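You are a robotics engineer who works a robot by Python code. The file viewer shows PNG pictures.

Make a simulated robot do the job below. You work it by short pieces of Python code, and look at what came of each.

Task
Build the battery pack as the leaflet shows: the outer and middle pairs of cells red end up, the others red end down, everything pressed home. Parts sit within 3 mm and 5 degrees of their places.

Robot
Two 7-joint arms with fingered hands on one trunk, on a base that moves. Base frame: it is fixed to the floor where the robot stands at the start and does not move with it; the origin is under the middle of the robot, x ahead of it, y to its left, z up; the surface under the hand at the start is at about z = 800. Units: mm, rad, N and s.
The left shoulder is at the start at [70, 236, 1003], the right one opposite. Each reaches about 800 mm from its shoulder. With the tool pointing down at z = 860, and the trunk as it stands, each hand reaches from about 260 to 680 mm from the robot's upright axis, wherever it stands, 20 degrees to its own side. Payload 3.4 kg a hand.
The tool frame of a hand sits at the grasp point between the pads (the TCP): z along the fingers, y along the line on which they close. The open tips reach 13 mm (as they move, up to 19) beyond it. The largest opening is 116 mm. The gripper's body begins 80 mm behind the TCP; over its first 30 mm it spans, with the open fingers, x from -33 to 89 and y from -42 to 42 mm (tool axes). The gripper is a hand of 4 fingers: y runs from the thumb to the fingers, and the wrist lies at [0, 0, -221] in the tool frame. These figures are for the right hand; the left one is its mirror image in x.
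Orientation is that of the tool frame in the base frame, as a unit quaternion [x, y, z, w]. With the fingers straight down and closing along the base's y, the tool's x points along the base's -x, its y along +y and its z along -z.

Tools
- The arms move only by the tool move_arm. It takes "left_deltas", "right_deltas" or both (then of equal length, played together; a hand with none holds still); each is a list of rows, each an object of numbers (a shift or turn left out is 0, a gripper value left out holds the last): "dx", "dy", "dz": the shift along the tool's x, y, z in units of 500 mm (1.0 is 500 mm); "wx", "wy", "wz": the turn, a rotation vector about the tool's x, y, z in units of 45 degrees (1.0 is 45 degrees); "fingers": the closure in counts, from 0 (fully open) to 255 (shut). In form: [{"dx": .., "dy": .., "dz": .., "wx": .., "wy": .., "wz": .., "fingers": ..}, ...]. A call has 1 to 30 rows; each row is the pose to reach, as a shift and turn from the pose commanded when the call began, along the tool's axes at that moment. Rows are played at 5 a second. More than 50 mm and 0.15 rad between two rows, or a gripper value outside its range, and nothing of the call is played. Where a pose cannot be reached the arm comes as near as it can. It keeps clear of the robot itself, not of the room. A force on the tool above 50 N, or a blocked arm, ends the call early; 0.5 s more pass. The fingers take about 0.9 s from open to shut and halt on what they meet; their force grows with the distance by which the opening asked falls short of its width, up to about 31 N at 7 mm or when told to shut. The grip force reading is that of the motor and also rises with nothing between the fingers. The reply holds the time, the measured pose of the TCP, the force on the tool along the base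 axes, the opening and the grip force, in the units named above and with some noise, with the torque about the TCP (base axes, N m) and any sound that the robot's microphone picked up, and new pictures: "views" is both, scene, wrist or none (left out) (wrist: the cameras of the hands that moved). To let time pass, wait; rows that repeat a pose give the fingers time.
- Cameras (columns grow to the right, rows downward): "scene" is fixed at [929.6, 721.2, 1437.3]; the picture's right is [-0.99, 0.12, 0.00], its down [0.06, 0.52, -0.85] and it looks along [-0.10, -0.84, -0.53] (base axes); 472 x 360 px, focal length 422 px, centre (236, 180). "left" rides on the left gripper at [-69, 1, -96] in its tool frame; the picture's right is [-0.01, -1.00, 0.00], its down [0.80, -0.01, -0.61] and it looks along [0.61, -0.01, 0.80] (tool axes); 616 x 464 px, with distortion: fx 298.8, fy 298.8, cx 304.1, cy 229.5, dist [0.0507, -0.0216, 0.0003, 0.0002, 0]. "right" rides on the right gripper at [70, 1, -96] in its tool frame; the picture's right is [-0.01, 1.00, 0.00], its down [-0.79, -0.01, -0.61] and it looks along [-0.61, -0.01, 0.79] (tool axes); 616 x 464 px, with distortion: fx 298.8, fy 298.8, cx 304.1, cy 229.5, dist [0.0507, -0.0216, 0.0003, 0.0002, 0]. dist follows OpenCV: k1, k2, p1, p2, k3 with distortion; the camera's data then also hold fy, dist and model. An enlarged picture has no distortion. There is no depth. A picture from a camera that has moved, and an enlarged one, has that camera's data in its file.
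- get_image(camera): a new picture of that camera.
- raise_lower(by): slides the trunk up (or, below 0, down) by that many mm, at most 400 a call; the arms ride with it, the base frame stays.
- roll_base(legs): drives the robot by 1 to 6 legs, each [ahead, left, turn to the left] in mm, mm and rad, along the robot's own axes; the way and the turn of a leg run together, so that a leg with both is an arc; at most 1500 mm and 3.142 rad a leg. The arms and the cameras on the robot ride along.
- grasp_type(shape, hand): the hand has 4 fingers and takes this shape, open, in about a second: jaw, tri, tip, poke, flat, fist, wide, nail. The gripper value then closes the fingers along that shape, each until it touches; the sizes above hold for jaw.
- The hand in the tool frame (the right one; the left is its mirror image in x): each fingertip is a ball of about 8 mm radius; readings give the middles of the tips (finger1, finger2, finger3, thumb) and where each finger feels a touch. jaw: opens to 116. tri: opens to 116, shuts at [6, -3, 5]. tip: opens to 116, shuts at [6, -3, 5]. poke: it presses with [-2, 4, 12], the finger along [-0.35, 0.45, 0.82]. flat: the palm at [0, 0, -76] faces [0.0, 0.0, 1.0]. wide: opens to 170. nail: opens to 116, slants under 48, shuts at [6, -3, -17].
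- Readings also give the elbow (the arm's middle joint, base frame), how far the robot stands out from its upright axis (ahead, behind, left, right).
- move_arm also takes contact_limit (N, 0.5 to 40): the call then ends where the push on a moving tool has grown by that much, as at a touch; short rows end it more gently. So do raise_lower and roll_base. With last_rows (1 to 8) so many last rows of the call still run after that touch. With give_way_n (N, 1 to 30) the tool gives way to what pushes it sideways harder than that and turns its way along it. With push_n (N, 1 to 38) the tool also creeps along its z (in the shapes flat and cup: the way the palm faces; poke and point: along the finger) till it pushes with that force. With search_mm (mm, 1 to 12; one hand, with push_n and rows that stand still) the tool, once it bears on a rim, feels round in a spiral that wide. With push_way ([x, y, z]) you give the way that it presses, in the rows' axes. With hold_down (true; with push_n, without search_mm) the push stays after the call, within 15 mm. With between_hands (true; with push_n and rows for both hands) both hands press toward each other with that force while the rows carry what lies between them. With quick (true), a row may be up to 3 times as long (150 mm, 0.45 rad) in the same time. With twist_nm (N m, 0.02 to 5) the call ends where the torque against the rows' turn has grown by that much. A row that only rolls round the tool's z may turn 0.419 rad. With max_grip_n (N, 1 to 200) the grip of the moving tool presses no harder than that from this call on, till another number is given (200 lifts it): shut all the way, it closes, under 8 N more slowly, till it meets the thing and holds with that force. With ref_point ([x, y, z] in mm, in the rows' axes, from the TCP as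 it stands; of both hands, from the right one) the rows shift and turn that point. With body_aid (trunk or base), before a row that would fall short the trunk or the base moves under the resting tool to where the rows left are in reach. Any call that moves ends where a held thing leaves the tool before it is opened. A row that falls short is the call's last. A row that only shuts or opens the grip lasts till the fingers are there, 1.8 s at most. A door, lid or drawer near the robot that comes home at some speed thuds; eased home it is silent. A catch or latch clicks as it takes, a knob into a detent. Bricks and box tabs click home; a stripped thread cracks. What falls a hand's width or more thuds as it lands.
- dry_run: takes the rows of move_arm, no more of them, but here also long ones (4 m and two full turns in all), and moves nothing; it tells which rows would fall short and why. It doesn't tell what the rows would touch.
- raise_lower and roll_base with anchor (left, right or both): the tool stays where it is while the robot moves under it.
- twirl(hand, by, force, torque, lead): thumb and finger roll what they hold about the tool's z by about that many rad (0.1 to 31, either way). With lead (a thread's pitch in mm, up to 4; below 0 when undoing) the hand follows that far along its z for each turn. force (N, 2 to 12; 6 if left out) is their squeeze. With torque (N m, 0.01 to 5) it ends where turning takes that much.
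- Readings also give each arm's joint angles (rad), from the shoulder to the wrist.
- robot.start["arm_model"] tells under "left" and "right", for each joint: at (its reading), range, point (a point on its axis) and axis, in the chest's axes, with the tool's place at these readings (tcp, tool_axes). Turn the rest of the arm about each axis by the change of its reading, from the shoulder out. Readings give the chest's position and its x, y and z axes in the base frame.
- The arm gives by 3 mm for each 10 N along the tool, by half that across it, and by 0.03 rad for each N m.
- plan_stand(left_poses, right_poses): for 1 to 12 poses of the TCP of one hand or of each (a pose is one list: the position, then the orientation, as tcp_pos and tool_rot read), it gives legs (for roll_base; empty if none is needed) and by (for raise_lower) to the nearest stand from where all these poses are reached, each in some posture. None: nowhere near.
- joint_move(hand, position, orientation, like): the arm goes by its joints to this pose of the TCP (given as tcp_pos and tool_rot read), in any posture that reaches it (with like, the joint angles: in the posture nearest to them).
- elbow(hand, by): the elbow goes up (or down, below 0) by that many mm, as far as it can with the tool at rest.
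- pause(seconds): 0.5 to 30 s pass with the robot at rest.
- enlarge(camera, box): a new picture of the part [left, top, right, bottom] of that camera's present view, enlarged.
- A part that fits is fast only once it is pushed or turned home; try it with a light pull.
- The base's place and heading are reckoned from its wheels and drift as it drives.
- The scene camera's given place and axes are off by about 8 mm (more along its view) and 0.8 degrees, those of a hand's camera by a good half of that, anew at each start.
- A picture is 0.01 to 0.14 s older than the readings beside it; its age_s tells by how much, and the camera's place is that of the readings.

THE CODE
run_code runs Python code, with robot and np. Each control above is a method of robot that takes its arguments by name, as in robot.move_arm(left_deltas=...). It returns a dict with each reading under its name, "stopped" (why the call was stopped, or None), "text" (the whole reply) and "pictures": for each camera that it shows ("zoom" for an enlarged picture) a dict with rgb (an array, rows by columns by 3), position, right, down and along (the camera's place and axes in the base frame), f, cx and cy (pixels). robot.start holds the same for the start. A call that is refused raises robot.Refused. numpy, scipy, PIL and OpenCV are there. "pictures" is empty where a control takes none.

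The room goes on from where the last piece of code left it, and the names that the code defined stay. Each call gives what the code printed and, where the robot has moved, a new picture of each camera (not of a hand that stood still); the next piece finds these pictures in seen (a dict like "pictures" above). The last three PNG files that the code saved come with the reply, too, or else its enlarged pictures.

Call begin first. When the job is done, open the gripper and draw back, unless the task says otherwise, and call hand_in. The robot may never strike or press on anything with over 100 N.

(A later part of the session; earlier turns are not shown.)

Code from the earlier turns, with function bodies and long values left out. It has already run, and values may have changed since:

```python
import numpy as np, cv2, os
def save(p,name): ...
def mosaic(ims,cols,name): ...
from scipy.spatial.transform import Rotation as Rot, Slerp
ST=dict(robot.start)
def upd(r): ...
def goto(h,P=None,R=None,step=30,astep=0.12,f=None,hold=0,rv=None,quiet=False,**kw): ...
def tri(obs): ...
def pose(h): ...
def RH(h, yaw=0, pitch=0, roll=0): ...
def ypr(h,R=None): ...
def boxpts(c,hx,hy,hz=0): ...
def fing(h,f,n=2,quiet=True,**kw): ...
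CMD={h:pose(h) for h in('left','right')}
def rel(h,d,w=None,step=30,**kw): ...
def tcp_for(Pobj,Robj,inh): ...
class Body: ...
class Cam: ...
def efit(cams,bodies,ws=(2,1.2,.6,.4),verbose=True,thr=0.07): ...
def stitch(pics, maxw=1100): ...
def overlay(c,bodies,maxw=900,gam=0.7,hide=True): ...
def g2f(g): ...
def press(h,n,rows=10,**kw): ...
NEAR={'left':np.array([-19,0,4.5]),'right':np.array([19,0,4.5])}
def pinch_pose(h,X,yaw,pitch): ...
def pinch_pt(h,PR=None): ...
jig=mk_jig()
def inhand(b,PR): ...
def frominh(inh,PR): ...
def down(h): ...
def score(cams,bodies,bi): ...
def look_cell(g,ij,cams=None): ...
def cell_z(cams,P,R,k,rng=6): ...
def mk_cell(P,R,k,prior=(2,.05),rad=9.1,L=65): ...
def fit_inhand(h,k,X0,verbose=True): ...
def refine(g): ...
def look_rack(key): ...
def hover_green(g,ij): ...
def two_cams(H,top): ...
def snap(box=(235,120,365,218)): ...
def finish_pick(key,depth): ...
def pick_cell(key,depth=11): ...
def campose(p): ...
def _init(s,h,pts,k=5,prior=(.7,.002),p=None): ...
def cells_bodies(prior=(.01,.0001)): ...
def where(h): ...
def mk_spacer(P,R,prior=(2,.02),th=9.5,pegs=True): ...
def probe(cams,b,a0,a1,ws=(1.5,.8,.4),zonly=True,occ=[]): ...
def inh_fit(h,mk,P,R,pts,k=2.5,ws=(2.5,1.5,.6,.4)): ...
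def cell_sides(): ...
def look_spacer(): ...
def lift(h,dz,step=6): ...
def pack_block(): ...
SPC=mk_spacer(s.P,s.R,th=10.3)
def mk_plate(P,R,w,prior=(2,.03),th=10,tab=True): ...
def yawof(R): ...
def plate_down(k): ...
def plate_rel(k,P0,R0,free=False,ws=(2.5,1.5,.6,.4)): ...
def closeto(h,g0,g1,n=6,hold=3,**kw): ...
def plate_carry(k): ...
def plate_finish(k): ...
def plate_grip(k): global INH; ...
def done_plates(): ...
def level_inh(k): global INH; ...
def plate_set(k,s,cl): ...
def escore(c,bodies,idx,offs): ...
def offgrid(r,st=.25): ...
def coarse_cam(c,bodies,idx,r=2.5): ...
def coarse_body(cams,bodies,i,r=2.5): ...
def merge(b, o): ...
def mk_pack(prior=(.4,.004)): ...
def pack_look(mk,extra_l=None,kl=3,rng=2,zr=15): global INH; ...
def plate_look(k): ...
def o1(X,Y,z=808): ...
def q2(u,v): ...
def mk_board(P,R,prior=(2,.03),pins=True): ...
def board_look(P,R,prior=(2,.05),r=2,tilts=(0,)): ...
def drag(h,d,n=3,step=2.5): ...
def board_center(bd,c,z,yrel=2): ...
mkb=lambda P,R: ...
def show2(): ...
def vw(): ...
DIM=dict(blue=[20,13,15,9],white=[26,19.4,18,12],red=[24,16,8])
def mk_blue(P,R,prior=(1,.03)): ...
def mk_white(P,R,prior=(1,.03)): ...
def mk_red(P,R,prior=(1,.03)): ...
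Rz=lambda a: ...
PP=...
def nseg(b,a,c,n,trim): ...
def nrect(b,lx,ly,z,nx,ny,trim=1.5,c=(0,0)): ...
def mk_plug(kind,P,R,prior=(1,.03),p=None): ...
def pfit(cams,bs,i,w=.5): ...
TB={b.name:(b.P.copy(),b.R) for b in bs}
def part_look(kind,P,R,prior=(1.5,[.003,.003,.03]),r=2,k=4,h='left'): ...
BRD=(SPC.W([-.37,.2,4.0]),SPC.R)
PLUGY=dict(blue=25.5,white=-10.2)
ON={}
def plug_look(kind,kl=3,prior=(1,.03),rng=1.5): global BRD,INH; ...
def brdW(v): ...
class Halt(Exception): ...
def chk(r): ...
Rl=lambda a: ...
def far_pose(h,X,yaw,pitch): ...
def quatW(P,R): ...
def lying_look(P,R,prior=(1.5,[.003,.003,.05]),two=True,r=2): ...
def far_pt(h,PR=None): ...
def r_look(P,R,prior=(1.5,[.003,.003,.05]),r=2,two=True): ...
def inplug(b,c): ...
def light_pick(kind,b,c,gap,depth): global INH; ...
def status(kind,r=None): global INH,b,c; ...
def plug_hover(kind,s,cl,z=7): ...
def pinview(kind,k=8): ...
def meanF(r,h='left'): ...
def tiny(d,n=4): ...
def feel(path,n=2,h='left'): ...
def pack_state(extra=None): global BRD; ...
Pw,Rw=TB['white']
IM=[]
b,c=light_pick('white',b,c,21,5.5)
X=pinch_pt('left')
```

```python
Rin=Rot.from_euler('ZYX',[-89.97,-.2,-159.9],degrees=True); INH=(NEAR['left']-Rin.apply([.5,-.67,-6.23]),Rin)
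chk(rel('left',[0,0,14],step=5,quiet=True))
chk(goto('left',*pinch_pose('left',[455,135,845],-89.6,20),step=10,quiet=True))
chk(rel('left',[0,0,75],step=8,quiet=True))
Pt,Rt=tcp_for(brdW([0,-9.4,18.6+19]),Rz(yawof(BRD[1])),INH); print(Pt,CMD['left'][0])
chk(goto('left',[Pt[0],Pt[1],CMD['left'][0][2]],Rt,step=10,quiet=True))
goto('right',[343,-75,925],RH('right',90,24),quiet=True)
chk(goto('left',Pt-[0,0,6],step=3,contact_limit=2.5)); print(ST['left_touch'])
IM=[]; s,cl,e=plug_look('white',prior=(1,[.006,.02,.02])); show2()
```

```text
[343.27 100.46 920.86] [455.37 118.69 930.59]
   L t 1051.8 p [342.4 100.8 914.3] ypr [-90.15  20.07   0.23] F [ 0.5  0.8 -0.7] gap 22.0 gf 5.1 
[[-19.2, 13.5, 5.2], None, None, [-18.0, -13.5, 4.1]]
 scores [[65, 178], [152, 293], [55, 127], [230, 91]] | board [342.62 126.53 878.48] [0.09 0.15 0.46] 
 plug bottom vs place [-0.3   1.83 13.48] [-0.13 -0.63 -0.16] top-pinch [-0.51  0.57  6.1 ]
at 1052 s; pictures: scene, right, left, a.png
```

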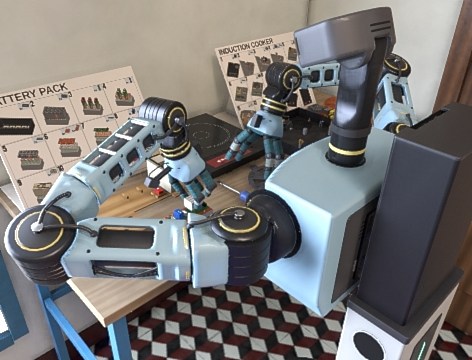

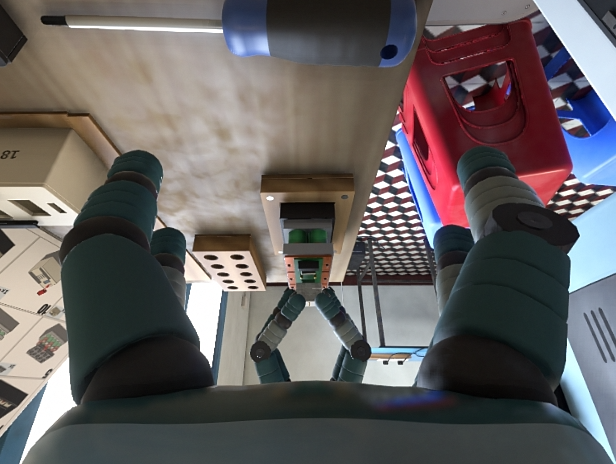

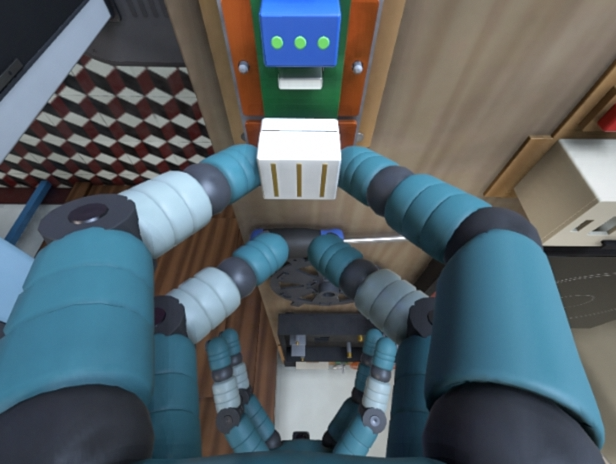

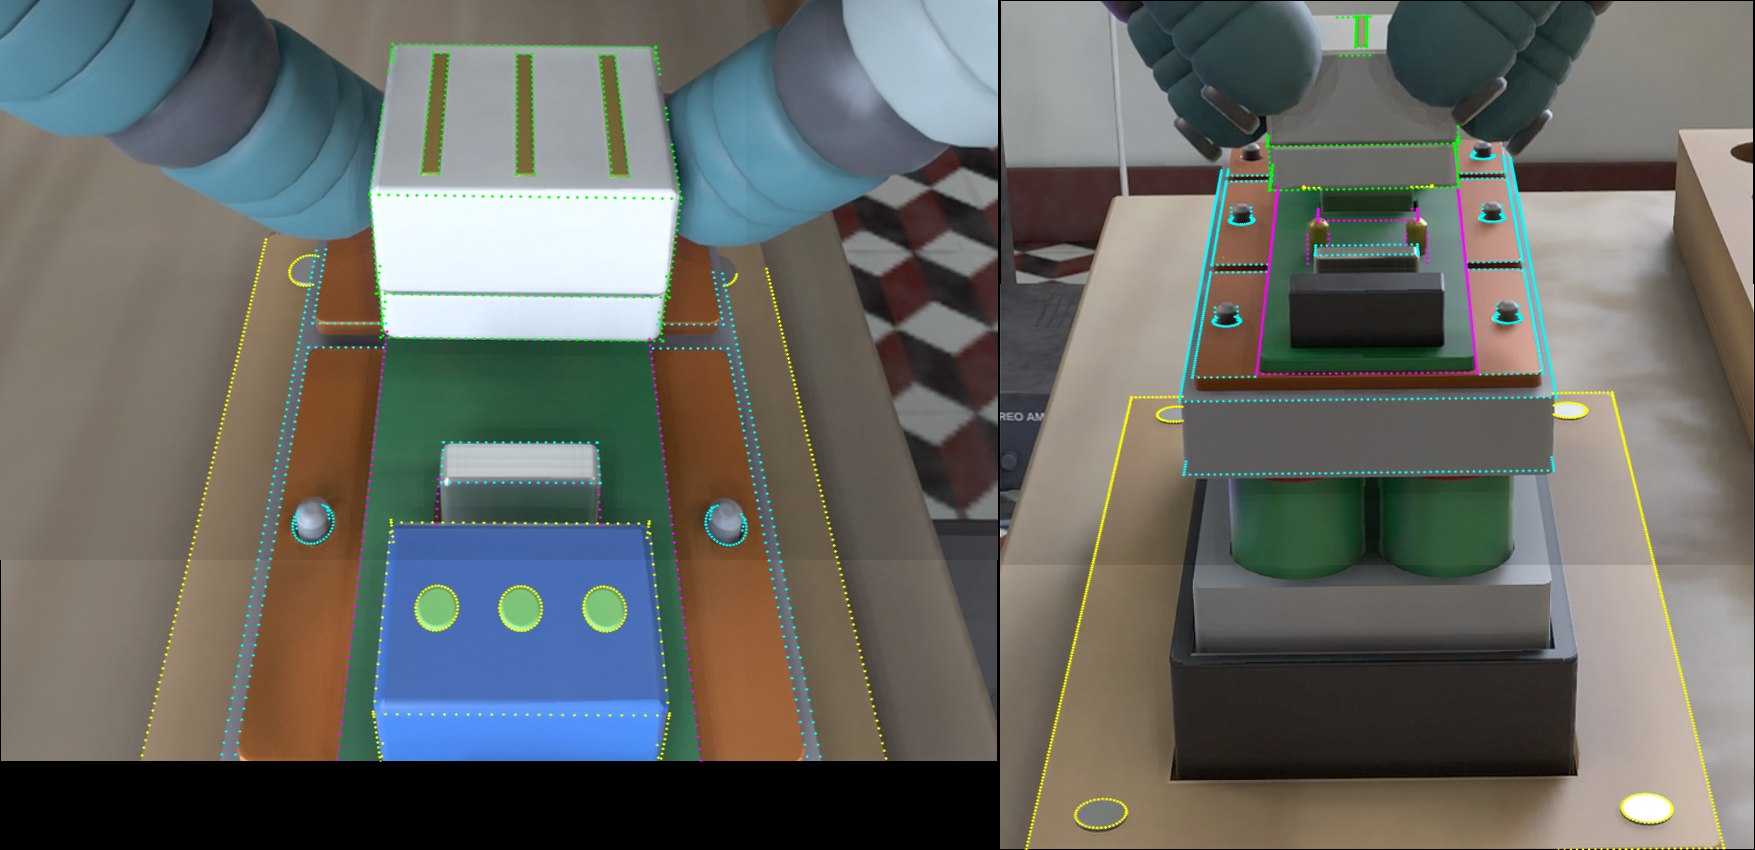

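```python
BREL=np.array([.09,.12,3.8]); ONREL={'blue':np.array([.07,25.87,19.0])}; PLUGY['white']=-10.2
def mk_all():
    pk=mk_pack(); bd=mk_board(SPC.W(BREL),SPC.R); merge(pk,bd)
    for k,v in ONREL.items(): merge(pk,mk_plug(k,SPC.W(v),SPC.R))
    return pk
def plug_look(kind,kl=3,prior=(1,[.006,.02,.02]),rng=1.5):
    global INH,BRD
    P,R=frominh(INH,pose('left'))
    pts=np.r_[boxpts(SPC.P+[0,0,3],26,53,10),boxpts(P+[0,0,-8],14,11,10)]
    cl=Cam('left',[pts],kl); cr=Cam('right',np.r_[pts,boxpts([343,60,822],46,8)],6)
    pk=mk_all(); blk=pack_block(); P,R=frominh(INH,(cl.P0,cl.R0)); s=mk_plug(kind,P,R,prior)
    bs=[jig,pk,s,blk]
    for c in(cl,cr): coarse_cam(c,bs,[0,1])
    s0=Body('o',P,R,prior=(.01,.0001)); s0.occ=[(t,c,h+1.5) for t,c,h in s.occ]
    efit([cl,cr],[jig,pk,s0,blk],ws=(.8,.6,.4),verbose=False)
    s.P,s.R=frominh(INH,cl.tcp()); coarse_body([cl,cr],bs,2,rng)
    efit([cl,cr],bs,ws=(.8,.6,.4),verbose=False); INH=inhand(s,cl.tcp())
    SPC.P,SPC.R=pk.P.copy(),pk.R; BRD=(SPC.W(BREL),SPC.R)
    H=DIM[kind][2]; e=pk.R.inv().apply(s.W([0,0,-H])-brdW([0,PLUGY[kind],0]))
    print(' scores',[score([cl,cr],bs,i) for i in range(3)],'| pack',pk.P,pk.R.as_euler('ZYX',degrees=True),'\n plug bottom vs place',e,(pk.R.inv()*s.R).as_euler('ZYX',degrees=True),'top-pinch',s.P-pinch_pt('left',cl.tcp()))
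    IM.extend([overlay(cl,bs,1000),overlay(cr,bs,1000)]); return s,cl,e
IM=[]; s,cl,e=plug_look('white')
s,cl,e=plug_hover('white',s,cl,7); show2()
```

```text
 scores [[64, 180], [293, 407], [211, 91]] | pack [342.51 127.44 875.36] [ 0.27  0.07 -0.01] 
 plug bottom vs place [-0.34  1.41 12.72] [-0.35 -0.61  0.43] top-pinch [-0.51  0.35  5.99]
  align: shift [ 0.66 -1.23 -5.6 ] turn [-0.42  0.54  0.35]
 scores [[56, 176], [302, 340], [187, 80]] | pack [342.53 127.53 875.34] [ 0.27  0.07 -0.02] 
 plug bottom vs place [0.3  0.17 7.31] [-0.05  0.04  0.18] top-pinch [-0.47  0.22  6.02]
  align: shift [-0.33 -0.11 -0.27] turn [-0.15 -0.11  0.05]
 scores [[64, 179], [301, 338], [175, 110]] | pack [342.52 127.52 875.39] [ 0.27  0.05 -0.01] 
 plug bottom vs place [ 0.75 -0.57  6.82] [-0.   -0.31  0.15] top-pinch [-0.51  0.22  6.04]
  align: shift [-0.65  0.62  0.21] turn [-0.14  0.26  0.  ]
 scores [[49, 175], [325, 326], [188, 109]] | pack [342.57 127.58 875.34] [ 0.25  0.12 -0.01] 
 plug bottom vs place [0.03 0.67 6.29] [ 0.1   0.02 -0.11] top-pinch [-0.46  0.27  6.08]
  align: shift [-0.11 -0.72  0.68] turn [ 0.12 -0.14 -0.1 ]
 scores [[48, 176], [302, 329], [194, 97]] | pack [342.52 127.45 875.4 ] [ 0.26  0.09 -0.04] 
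 plug bottom vs place [0.23 0.07 7.36] [ 0.09 -0.21  0.44] top-pinch [-0.47  0.26  6.12]
at 1054 s; pictures: scene, left, a.png
```

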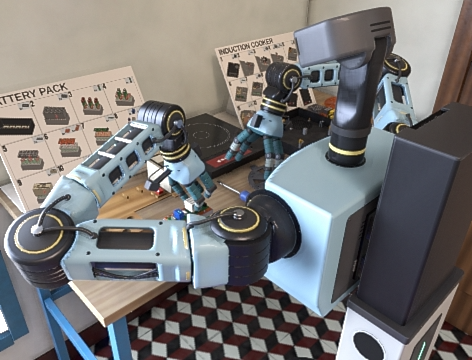

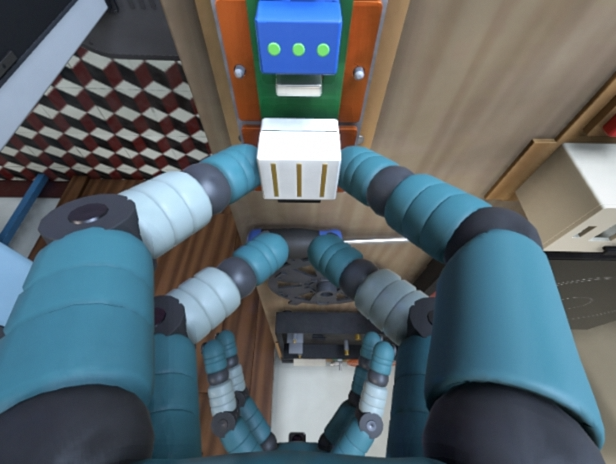

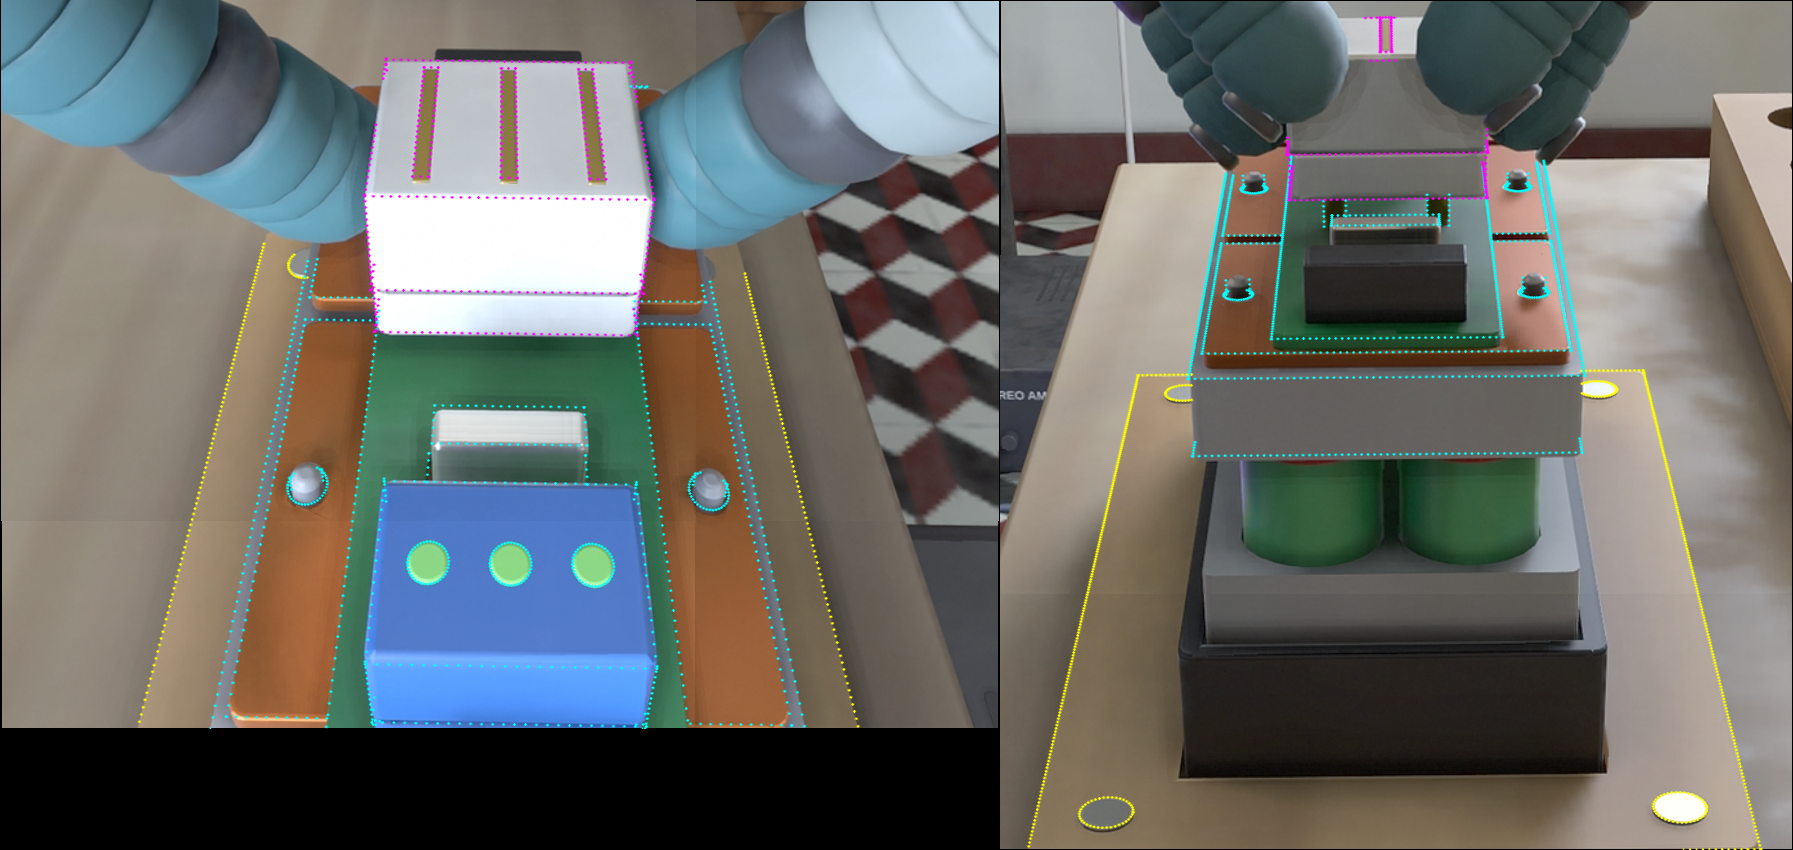

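```python
r=rel('left',[-.2,-.05,-8.3],step=.6,contact_limit=2,alpha=0); print(r.get('left_touch'))
IM=[]; s,cl,e=plug_look('white',rng=2); show2()
```

```text
L t 1057.8 p [341.8  99.3 902. ] ypr [-89.44  20.77   0.  ] F [ 0.8 -0.2  0. ] gap 22.0 gf 5.2 STOP: stopped in row 14 (left hand): the force on the tool changed by as muc
     > heard: snap
[[-18.9, 12.5, 4.3], None, None, [-18.4, -13.1, 4.1]]
 scores [[42, 178], [264, 189], [216, 65]] | pack [342.4  127.54 875.47] [ 0.3  -0.61  0.24] 
 plug bottom vs place [-0.38  0.49  0.68] [-0.09  0.54  0.16] top-pinch [-0.31  0.65  6.43]
at 1058 s; pictures: scene, left, a.png
```

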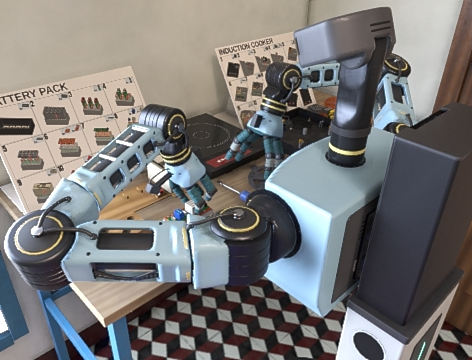

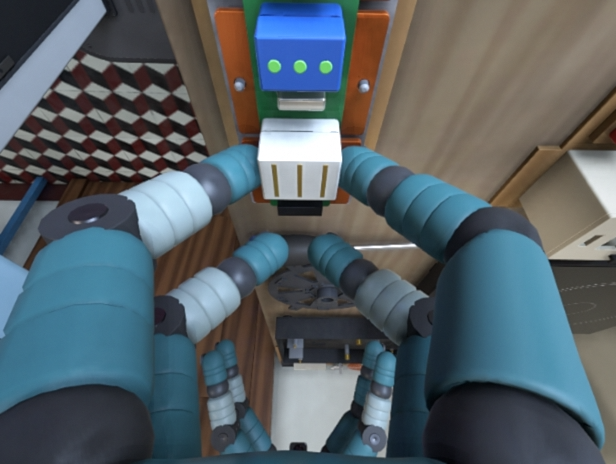

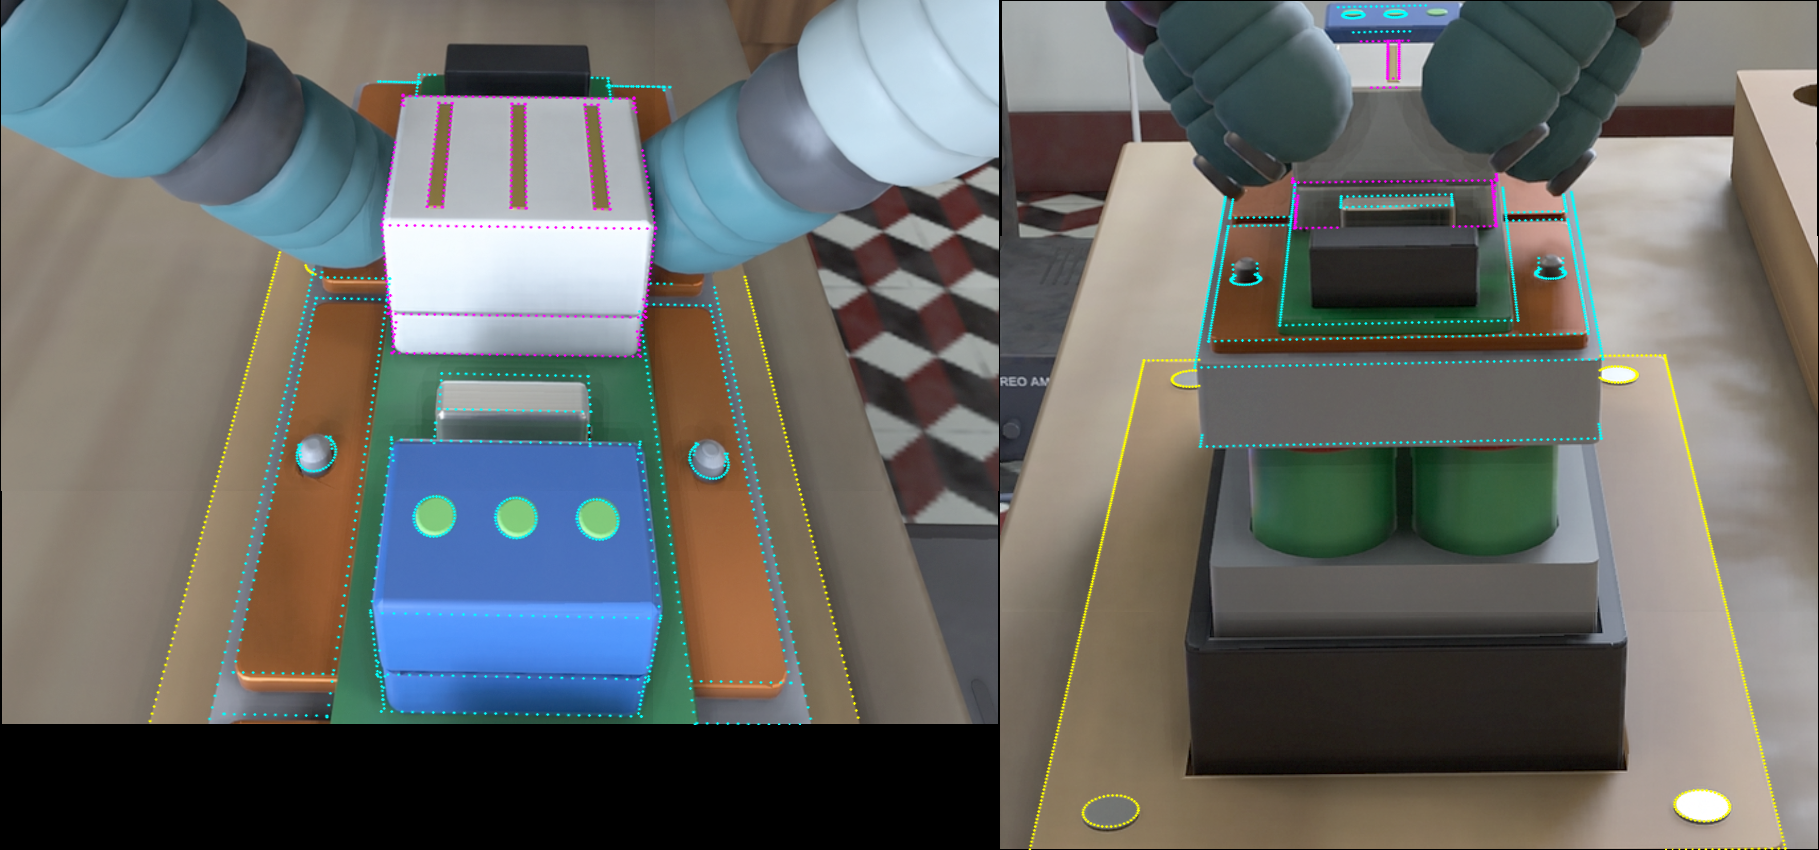

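```python
fing('left',g2f(38),n=3,quiet=False); lift('left',22,step=4); fing('left',g2f(0),n=3,max_grip_n=3)
rel('left',[0,1.5,0],quiet=True,alpha=0)
r=rel('left',[0,0,-10],step=.8,contact_limit=2.5,alpha=0); print(r.get('left_touch'))
r=press('left',15,8,push_way=down('left'))
lift('left',30,step=6); fing('left',g2f(70),n=3)
SPC.P=np.array([342.52,127.5,875.35]); SPC.R=Rz(.27); BRD=(SPC.W(BREL),SPC.R)
ON['white']=(brdW([-.3,-10,18.7]),SPC.R); ON['blue']=(SPC.W(ONREL['blue']),SPC.R)
goto('left',[342,118,930],RH('left',-90,8),quiet=True)
cl,cr=pack_state()
```

```text
L t 1059.2 p [341.6  99.3 902. ] ypr [-89.44  20.77   0.  ] F [ 0.1 -0.8 -0.3] gap 38.1 gf 0.0 
   L t 1060.8 p [341.2  99.1 924.1] ypr [-89.45  20.66   0.04] F [ 0.2 -1.3  0.3] gap 38.1 gf 0.1 
   L t 1065.4 p [341.7 101.9 921.7] ypr [-89.48  20.5   -0.03] F [ 0.7 -0.5  1.4] gap 0.2 gf 3.2 STOP: stopped in row 7 (left hand): the force on the tool changed by as much
None
   L t 1067.2 p [341.7 101.5 919.4] ypr [-89.35  20.44   0.09] F [-0.2 -1.6 16.1] gap 0.2 gf 3.5 
   touch [[-21.7, 3.7, 10.8], None, None, [-21.3, -4.7, 9.4]]
   L t 1068.6 p [343.5 100.3 944.9] ypr [-89.6   20.65   0.07] F [ 0.8 -0.3  0.4] gap 0.2 gf 3.0 
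scores [[111, 175], [378, 352], [110, 70], [0, 0], [131, 50], [221, 233]] pack [342.68 127.74 875.32] [0.25 0.01 0.04] board in pack [-0.35 -0.08  4.  ]
blue in board [-0.01 25.35 15.07] [-0.11 -0.23  0.46]
white in board [ -0.11 -10.38  18.85] [-0.16 -0.1   1.14]
at 1071 s; pictures: scene, left, a.png
```

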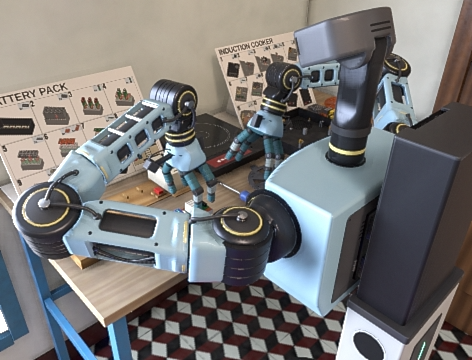

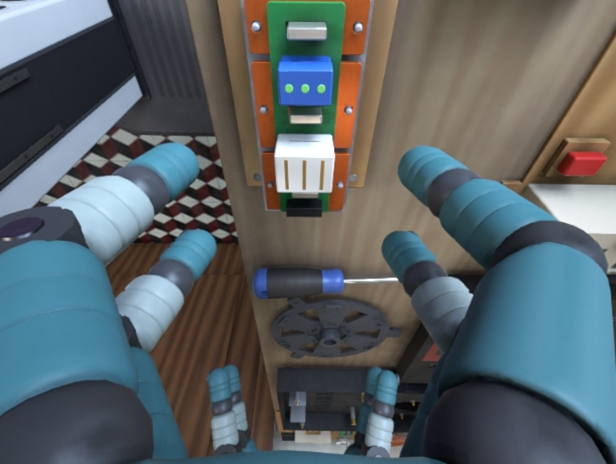

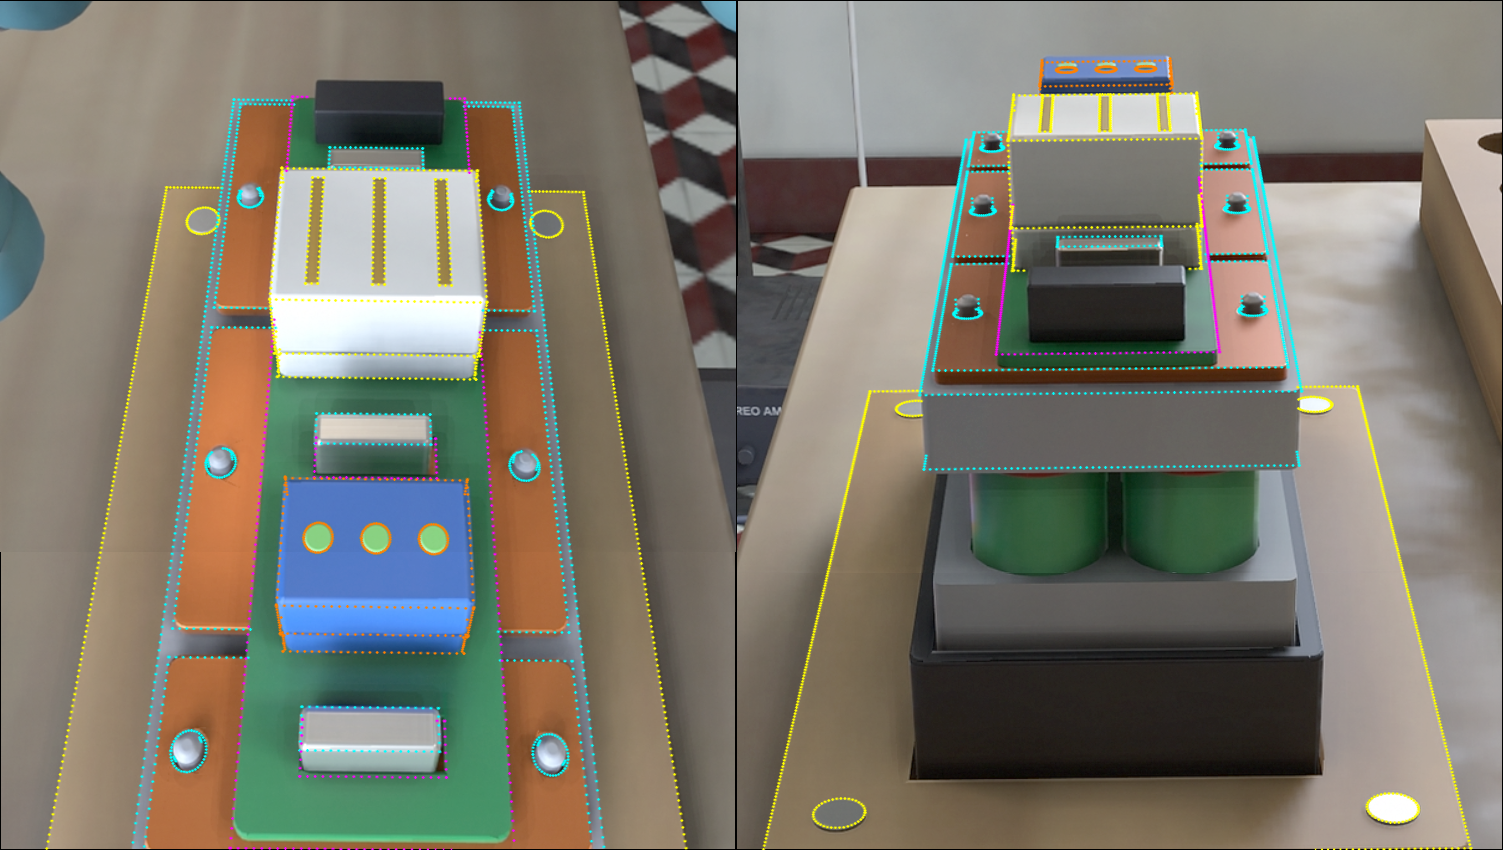

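```python
BREL=np.array([-.35,-.08,4.0]); ONREL={k:SPC.R.inv().apply(ON[k][0]-SPC.P) for k in ON}; print(ONREL)
lift('left',25,step=12); fing('left',0,n=3)
goto('right',[350,-140,945],RH('right',90,25),quiet=True)
VC=[]
def vc(): return Cam('left',[boxpts([580,15,835],64,36,36)],2.2,prior=(.6,.002))
goto('left',[575,40,925],RH('left',-90,15),quiet=True); VC.append(vc())
goto('left',[580,25,925],RH('left',-45,15),quiet=True); VC.append(vc())
goto('left',[560,15,915],RH('left',0,15)); VC.append(vc())
ims=[overlay(c,[],660) for c in VC]; mosaic(ims,3,'a.png')
```

```text
{'blue': array([-0.39, 25.32, 18.99]), 'white': array([ -0.46, -10.39,  22.89])}
   L t 1071.9 p [340.6 118.9 955.6] ypr [-89.86   7.98  -0.33] F [-0.1  0.7  0.8] gap 70.3 gf 0.0 
   L t 1080.5 p [560.6  14.1 915.2] ypr [ 0.36 15.21 -0.08] F [-0.2  0.4 -0.6] gap 116.1 gf 0.0
at 1080 s; pictures: scene, right, left, a.png
```

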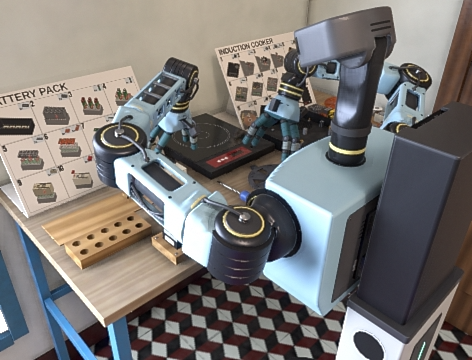

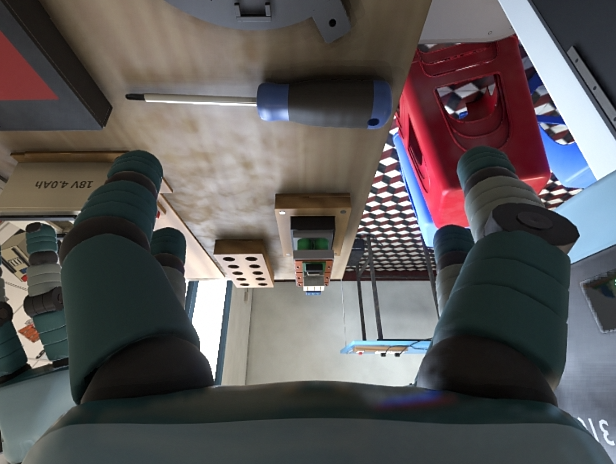

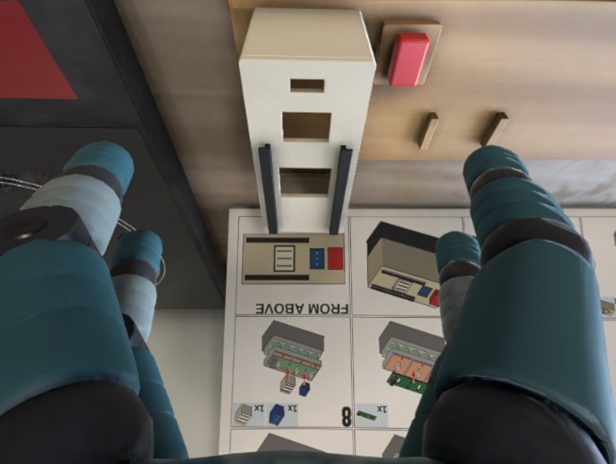

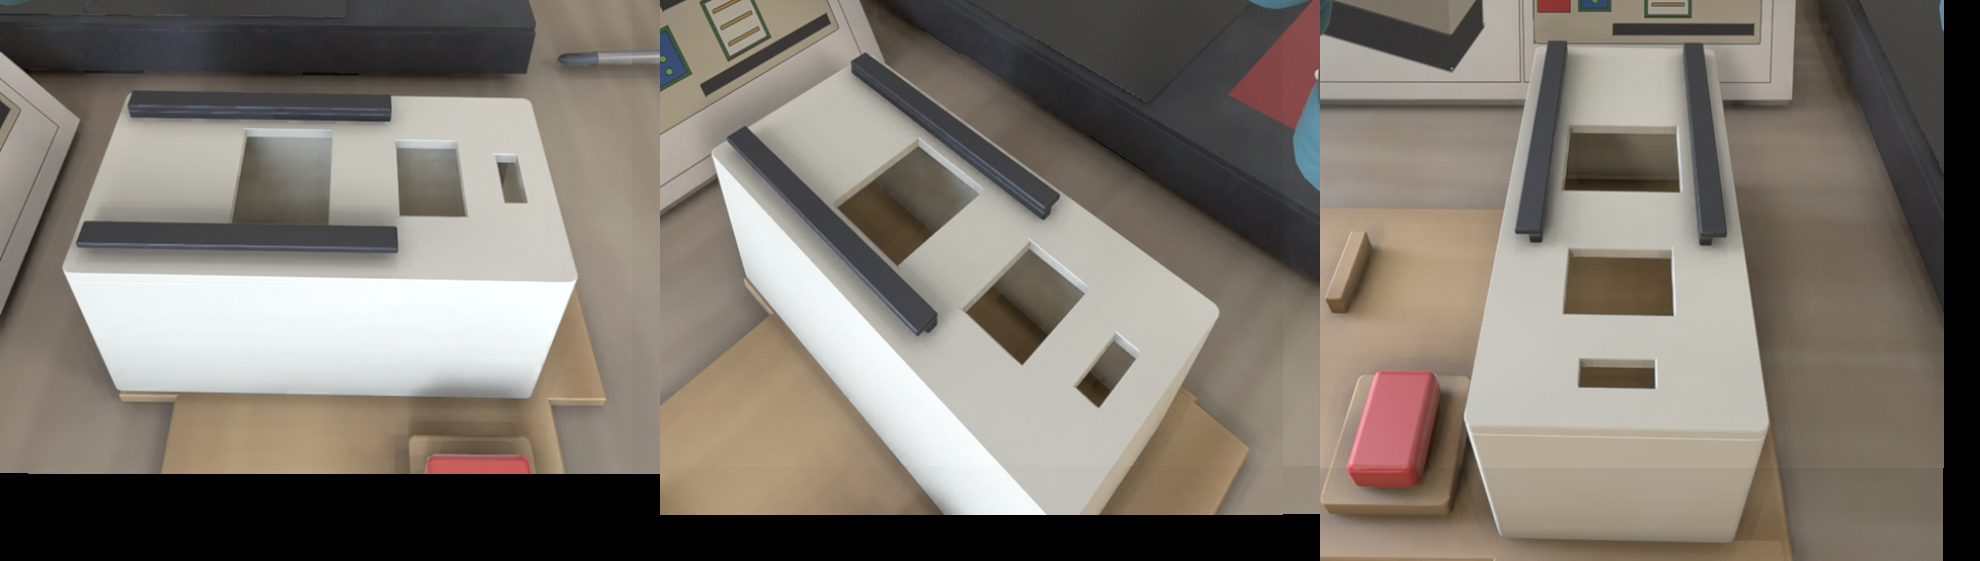

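```python
Q=[stitch(c.all(),660) for c in VC]
def o_(i,u,v):
    H,W=Q[i]['rgb'].shape[:2]; return (Q[i],W-(u-660*i),H-v)
pts={'slot a':[(0,495,155),(1,1117,333),(2,1657,359)],'slot b':[(0,527,202),(1,1099,407),(2,1579,388)],
'blue a':[(0,396,141),(1,1031,240),(2,1672,250)],'blue b':[(0,467,216),(1,1022,364),(2,1563,314)],
'white a':[(0,245,128),(1,919,139),(2,1678,127)],'white b':[(1,900,265),(2,1564,191)],
'cornerNL':[(0,578,281),(2,1463,427)],'cornerNR':[(0,531,99),(1,1223,309),(2,1770,432)],'cornerFL':[(0,62,271),(1,710,153),(2,1533,47)],'botNL':[(0,531,398),(2,1501,537)],
'railL near out':[(0,398,247),(1,918,328),(2,1516,231)],'railR near out':[(0,390,96),(1,1059,194),(2,1726,234)],'railL far':[(0,77,243),(1,727,136),(2,1548,41)]}
for k,v in pts.items(): print(k,*tri([o_(*a) for a in v]))
```

```text
slot a [539.27   9.47 859.25] [0.51, 0.55, 0.96]
slot b [533.87  23.87 859.29] [0.73, 0.76, 1.34]
blue a [564.22   5.35 859.45] [0.5, 0.76, 1.19]
blue b [548.67  28.04 859.43] [0.74, 0.76, 1.37]
white a [603.48   1.92 859.26] [1.05, 0.4, 1.28]
white b [580.71  30.72 858.92] [0.89, 0.89]
cornerNL [526.37  43.89 859.12] [1.06, 1.06]
cornerNR [526.31 -10.11 859.64] [0.45, 0.82, 1.13]
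cornerFL [636.51  44.08 860.68] [1.35, 0.38, 1.73]
botNL [526.7   43.55 801.24] [0.7, 0.7]
railL near out [565.67  39.38 864.28] [0.67, 1.21, 1.69]
railR near out [565.53  -6.3  863.89] [0.61, 0.85, 1.33]
railL far [634.38  39.37 864.51] [0.76, 0.76, 1.48]
at 1080 s; pictures: none, as the robot has not moved
```

```python
PP['cover']=np.array([54.6,111.2,-56, 14.6,5.6,45.3, 23,16,25.5, 29,23,-10.2, 20,5.8,16.3,-52.6,5, 54.6,111.2])
_mk_plug0=mk_plug if '_mk_plug0' not in globals() else _mk_plug0
def mk_cover(P,R,prior=(1,.02),p=None):
    p=PP['cover'] if p is None else p; b=Body('cover',P,R,prior)
    nrect(b,p[0],p[1],0,30,60,3); nrect(b,p[17],p[18],p[2],30,60,3)
    for a in(1,-1):
        for s_ in(1,-1): nseg(b,[a*(p[0]/2-.45),s_*(p[1]/2-.45),p[2]],[a*(p[0]/2-.45),s_*(p[1]/2-.45),0],25,3)
    for i in(3,6,9): nrect(b,p[i],p[i+1],0,int(PP['cover'][i]*0+[0,0,0,12,0,0,18,0,0,24][i]),[0,0,0,5,0,0,13,0,0,18][i],.8,c=(0,p[i+2]))
    for a in(1,-1):
        nrect(b,p[13],p[14]-p[15],p[16],4,40,1,c=(a*p[12],(p[14]+p[15])/2)); b.box(5.8,69,3,5,c=(a*20,-18.2),edges=False); b.box(3,69,0,3,c=(a*20,-18.2),edges=False)
    b.box(54.2,110.8,-56,0,edges=False); return b
def mk_plug(kind,P,R,prior=(1,.03),p=None):
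    return mk_cover(P,R,prior,p) if kind=='cover' else _mk_plug0(kind,P,R,prior,p)
cv=[mk_cover([581.7,16.7,859.2],Rz(90),(2,[.002,.002,.02]))]
for c in VC: c.D[:]=0
for c in VC: coarse_cam(c,cv,[0],2.5)
efit(VC,cv,ws=(1.2,.8,.6),verbose=False)
for it in range(2):
    pfit(VC,cv,0,.7 if it==0 else .45); efit(VC,cv,ws=(.6,.4),verbose=it==1)
print(PP['cover'])
for i in(0,2): save(overlay(VC[i],cv,1400),'abc'[i]+'.png')
```

```text
edges {('left', 'cover'): (1652, 0.74)}
   cover P [581.96  16.64 859.68] yaw,ry,rx [89.63 -0.24 -0.12] sd [0.4  0.4  0.35] [0.06 0.06 0.07]
   cam left tcp off [-0.26  0.32 -0.6 ] [-0.02  0.06  0.04]
   cam left tcp off [-0.64  0.17  0.05] [0.04 0.01 0.02]
   cam left tcp off [ 0.94 -0.55  0.59] [-0.02 -0.08 -0.09]
[ 54.62 110.53 -56.21  14.39   5.46  45.41  22.86  15.79  25.57  29.51  22.63 -10.05  19.92   6.03  16.62 -52.24   4.87  54.56 111.1 ]
at 1080 s; pictures: a.png, c.png
```

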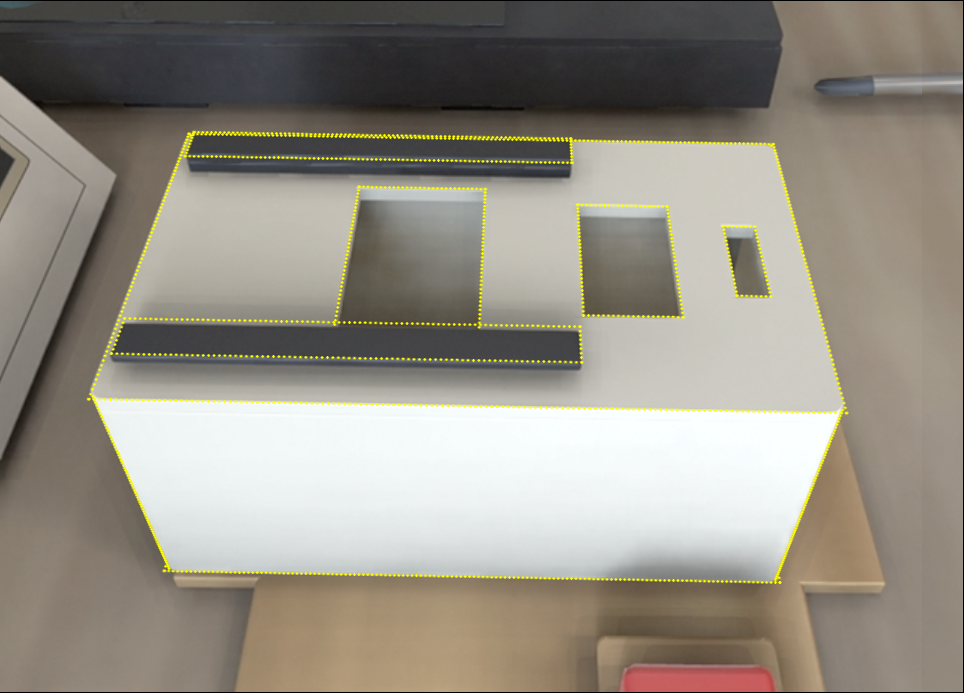

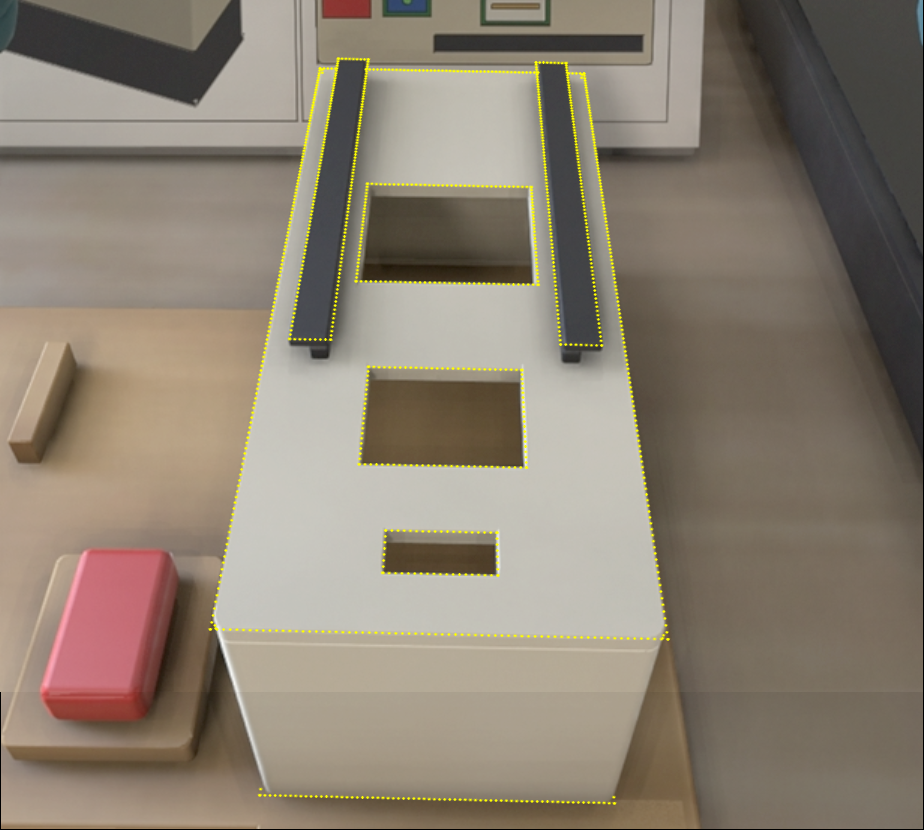

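```python
CV=cv[0]; DIM['cover']=[54.6,111.2,56.2]
def cover_look(P,R,prior=(1.5,[.004,.004,.02]),r=2):
    c=Cam('left',[np.array([P+R.apply([a*30,b_*58,z]) for a in(1,-1) for b_ in(1,-1) for z in(5,-57)])],2.2,prior=(.001,.00001)); b=mk_cover(P,R,prior)
    coarse_body([c],[b],0,r); efit([c],[b],ws=(1,.6,.4),verbose=False)
    print(' cover',b.P,b.R.as_euler('ZYX',degrees=True),score([c],[b],0),'tcp in cover',b.R.inv().apply(c.P0-b.P),'hand yaw',ypr('left',c.R0)); IM.append(overlay(c,[b],900)); return b,c
fing('left',g2f(72),n=3,max_grip_n=16)
T=CV.W([0,-1,0]); Rg=RH('left',yawof(CV.R)-90,15)
chk(goto('left',[T[0],T[1],882],Rg,step=10,quiet=True))
IM=[]; b,c=cover_look(CV.P,CV.R)
d=b.W([0,-1,-14.5])-c.P0
chk(rel('left',d,step=3,contact_limit=3,alpha=0))
b,c=cover_look(b.P,b.R); show2(); print(ST['left_fingertips'])
```

```text
cover [582.64  15.18 859.08] [89.73 -0.2  -0.14] [367] tcp in cover [ 0.59  0.86 22.41] hand yaw [-0.41 15.12 -0.03]
   L t 1087.5 p [584.3  17.1 845.3] ypr [-0.42 15.11 -0.03] F [-0.1  0.3  0.1] gap 72.2 gf 0.1 
 cover [582.44  16.11 859.66] [89.58 -0.06 -0.08] [459] tcp in cover [  1.19  -0.79 -14.06] hand yaw [-0.52 15.13  0.01]
[[-18.6, 43.6, 5.1], [19.6, 44.1, 4.4], [18.6, -43.9, 4.5], [-19.2, -44.9, 5.0]]
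at 1087 s; pictures: scene, left, a.png
```

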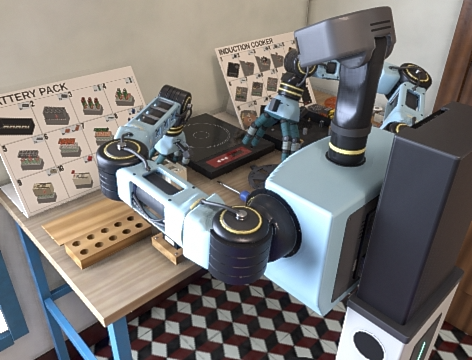

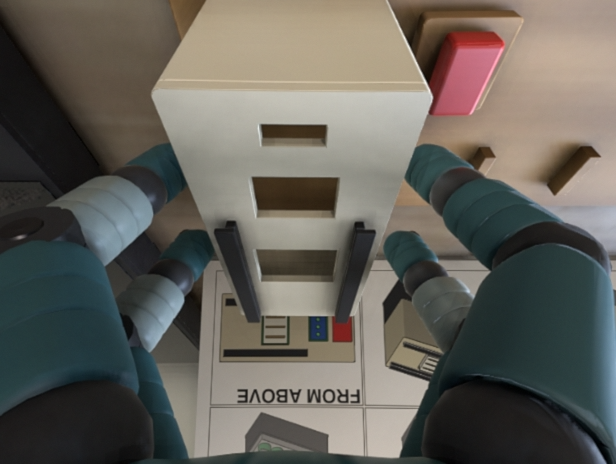

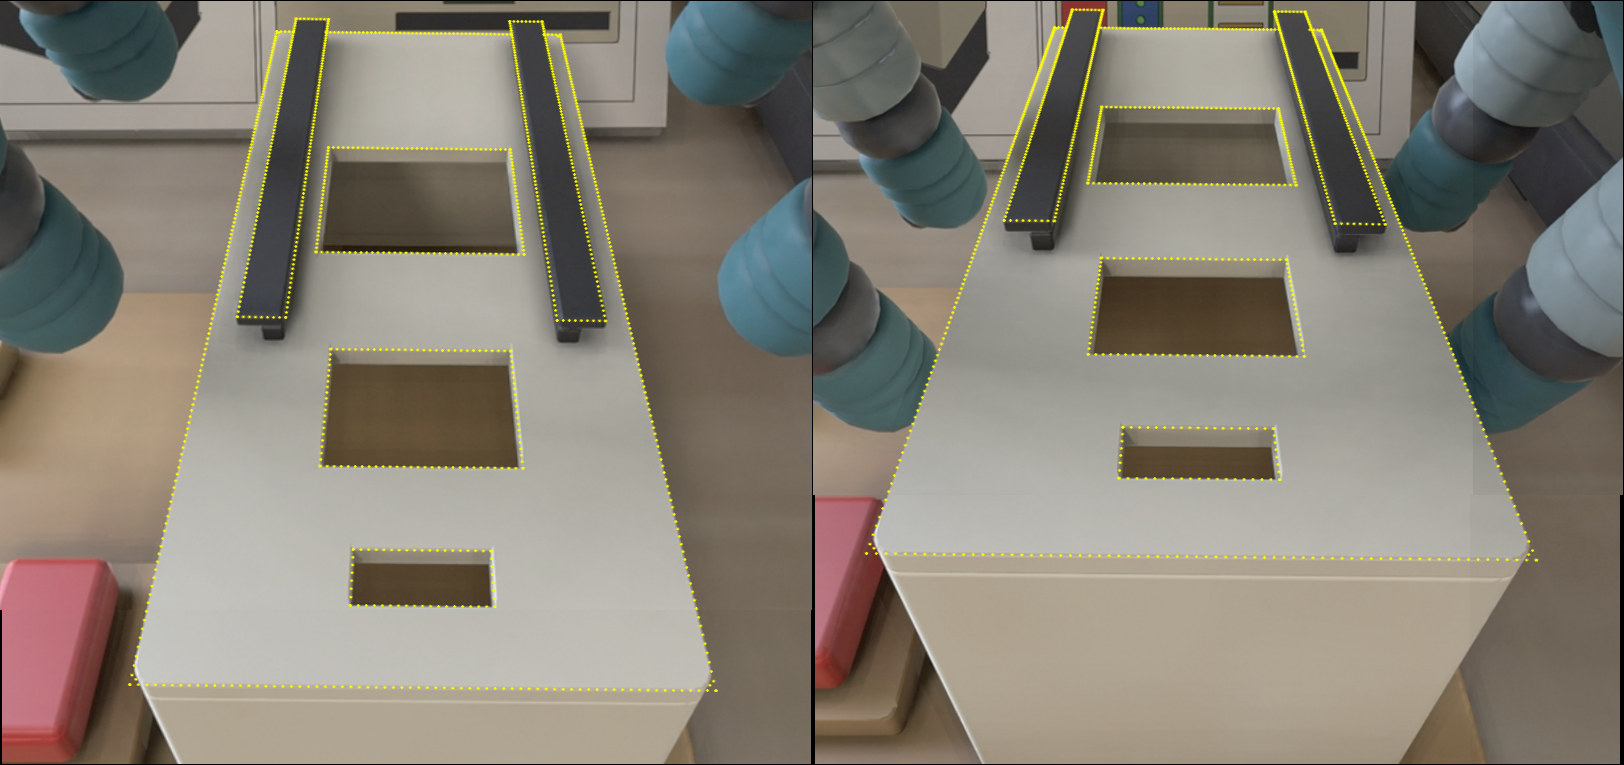

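```python
dR=RH('left',yawof(b.R)-90,5)
chk(goto('left',CMD['left'][0]+(b.W([0,14,-13])-c.P0),dR,step=3,astep=.04,contact_limit=3,alpha=0,quiet=True))
IM=[]; b,c=cover_look(b.P,b.R)
d=b.R.inv().apply(c.P0-b.P)
if abs(d[0])>.5: rel('left',b.R.apply([-d[0],0,0]),quiet=True,alpha=0)
fing('left',g2f(60),n=2); r=fing('left',255,n=3,quiet=False); print(r.get('left_touch'),r['left_fingertips'])
b,c=cover_look(b.P,b.R,prior=(1.5,.01)); INH=inhand(b,c.tcp())
chk(rel('left',[0,0,4.5],step=1,alpha=0))
for k in range(2):
    IM.pop(); b,c=cover_look(*frominh(INH,pose('left')),prior=(1.5,.02)); INH=inhand(b,c.tcp())
    if k==0: r=upd(robot.pause(seconds=4)); print(meanF(r),r.get('left_touch'),r['left_finger_force'])
show2()
```

```text
cover [583.13  15.48 860.47] [89.64 -0.12 -0.08] [453] tcp in cover [ -0.69  13.17 -13.35] hand yaw [-0.43  5.07 -0.06]
   L t 1092.0 p [569.8  16.1 845.7] ypr [-0.36  5.18 -0.06] F [ 0.4 -0.5 -0.3] gap 49.1 gf 16.0 
[[-19.4, 28.5, 5.0], [19.0, 28.4, 4.8], [19.8, -27.1, 4.7], [-19.7, -26.9, 4.7]] [[-18.6, 33.0, 5.2], [19.6, 32.7, 4.9], [19.4, -32.2, 4.8], [-19.2, -32.3, 4.2]]
 cover [582.88  15.65 859.19] [89.99 -0.18  0.05] [435] tcp in cover [  1.08  13.46 -13.53] hand yaw [-0.42  5.13 -0.13]
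   L t 1093.3 p [569.2  16.  848.9] ypr [-0.36  5.18 -0.06] F [ 0.4  0.4 -0.3] gap 49.1 gf 16.1 
 cover [582.09  14.93 863.86] [89.96 -0.33  0.18] [441] tcp in cover [  1.07  13.43 -13.54] hand yaw [-0.47  5.05 -0.04]
[-0.01  0.03 -0.84] [[-19.1, 27.5, 5.5], [19.2, 28.1, 4.9], [19.4, -26.5, 5.1], [-19.1, -26.7, 4.2]] 15.7
 cover [582.2   14.84 863.88] [89.93 -0.35  0.18] [450] tcp in cover [  1.08  13.44 -13.53] hand yaw [-0.49  5.07 -0.05]
at 1097 s; pictures: scene, left, a.png
```

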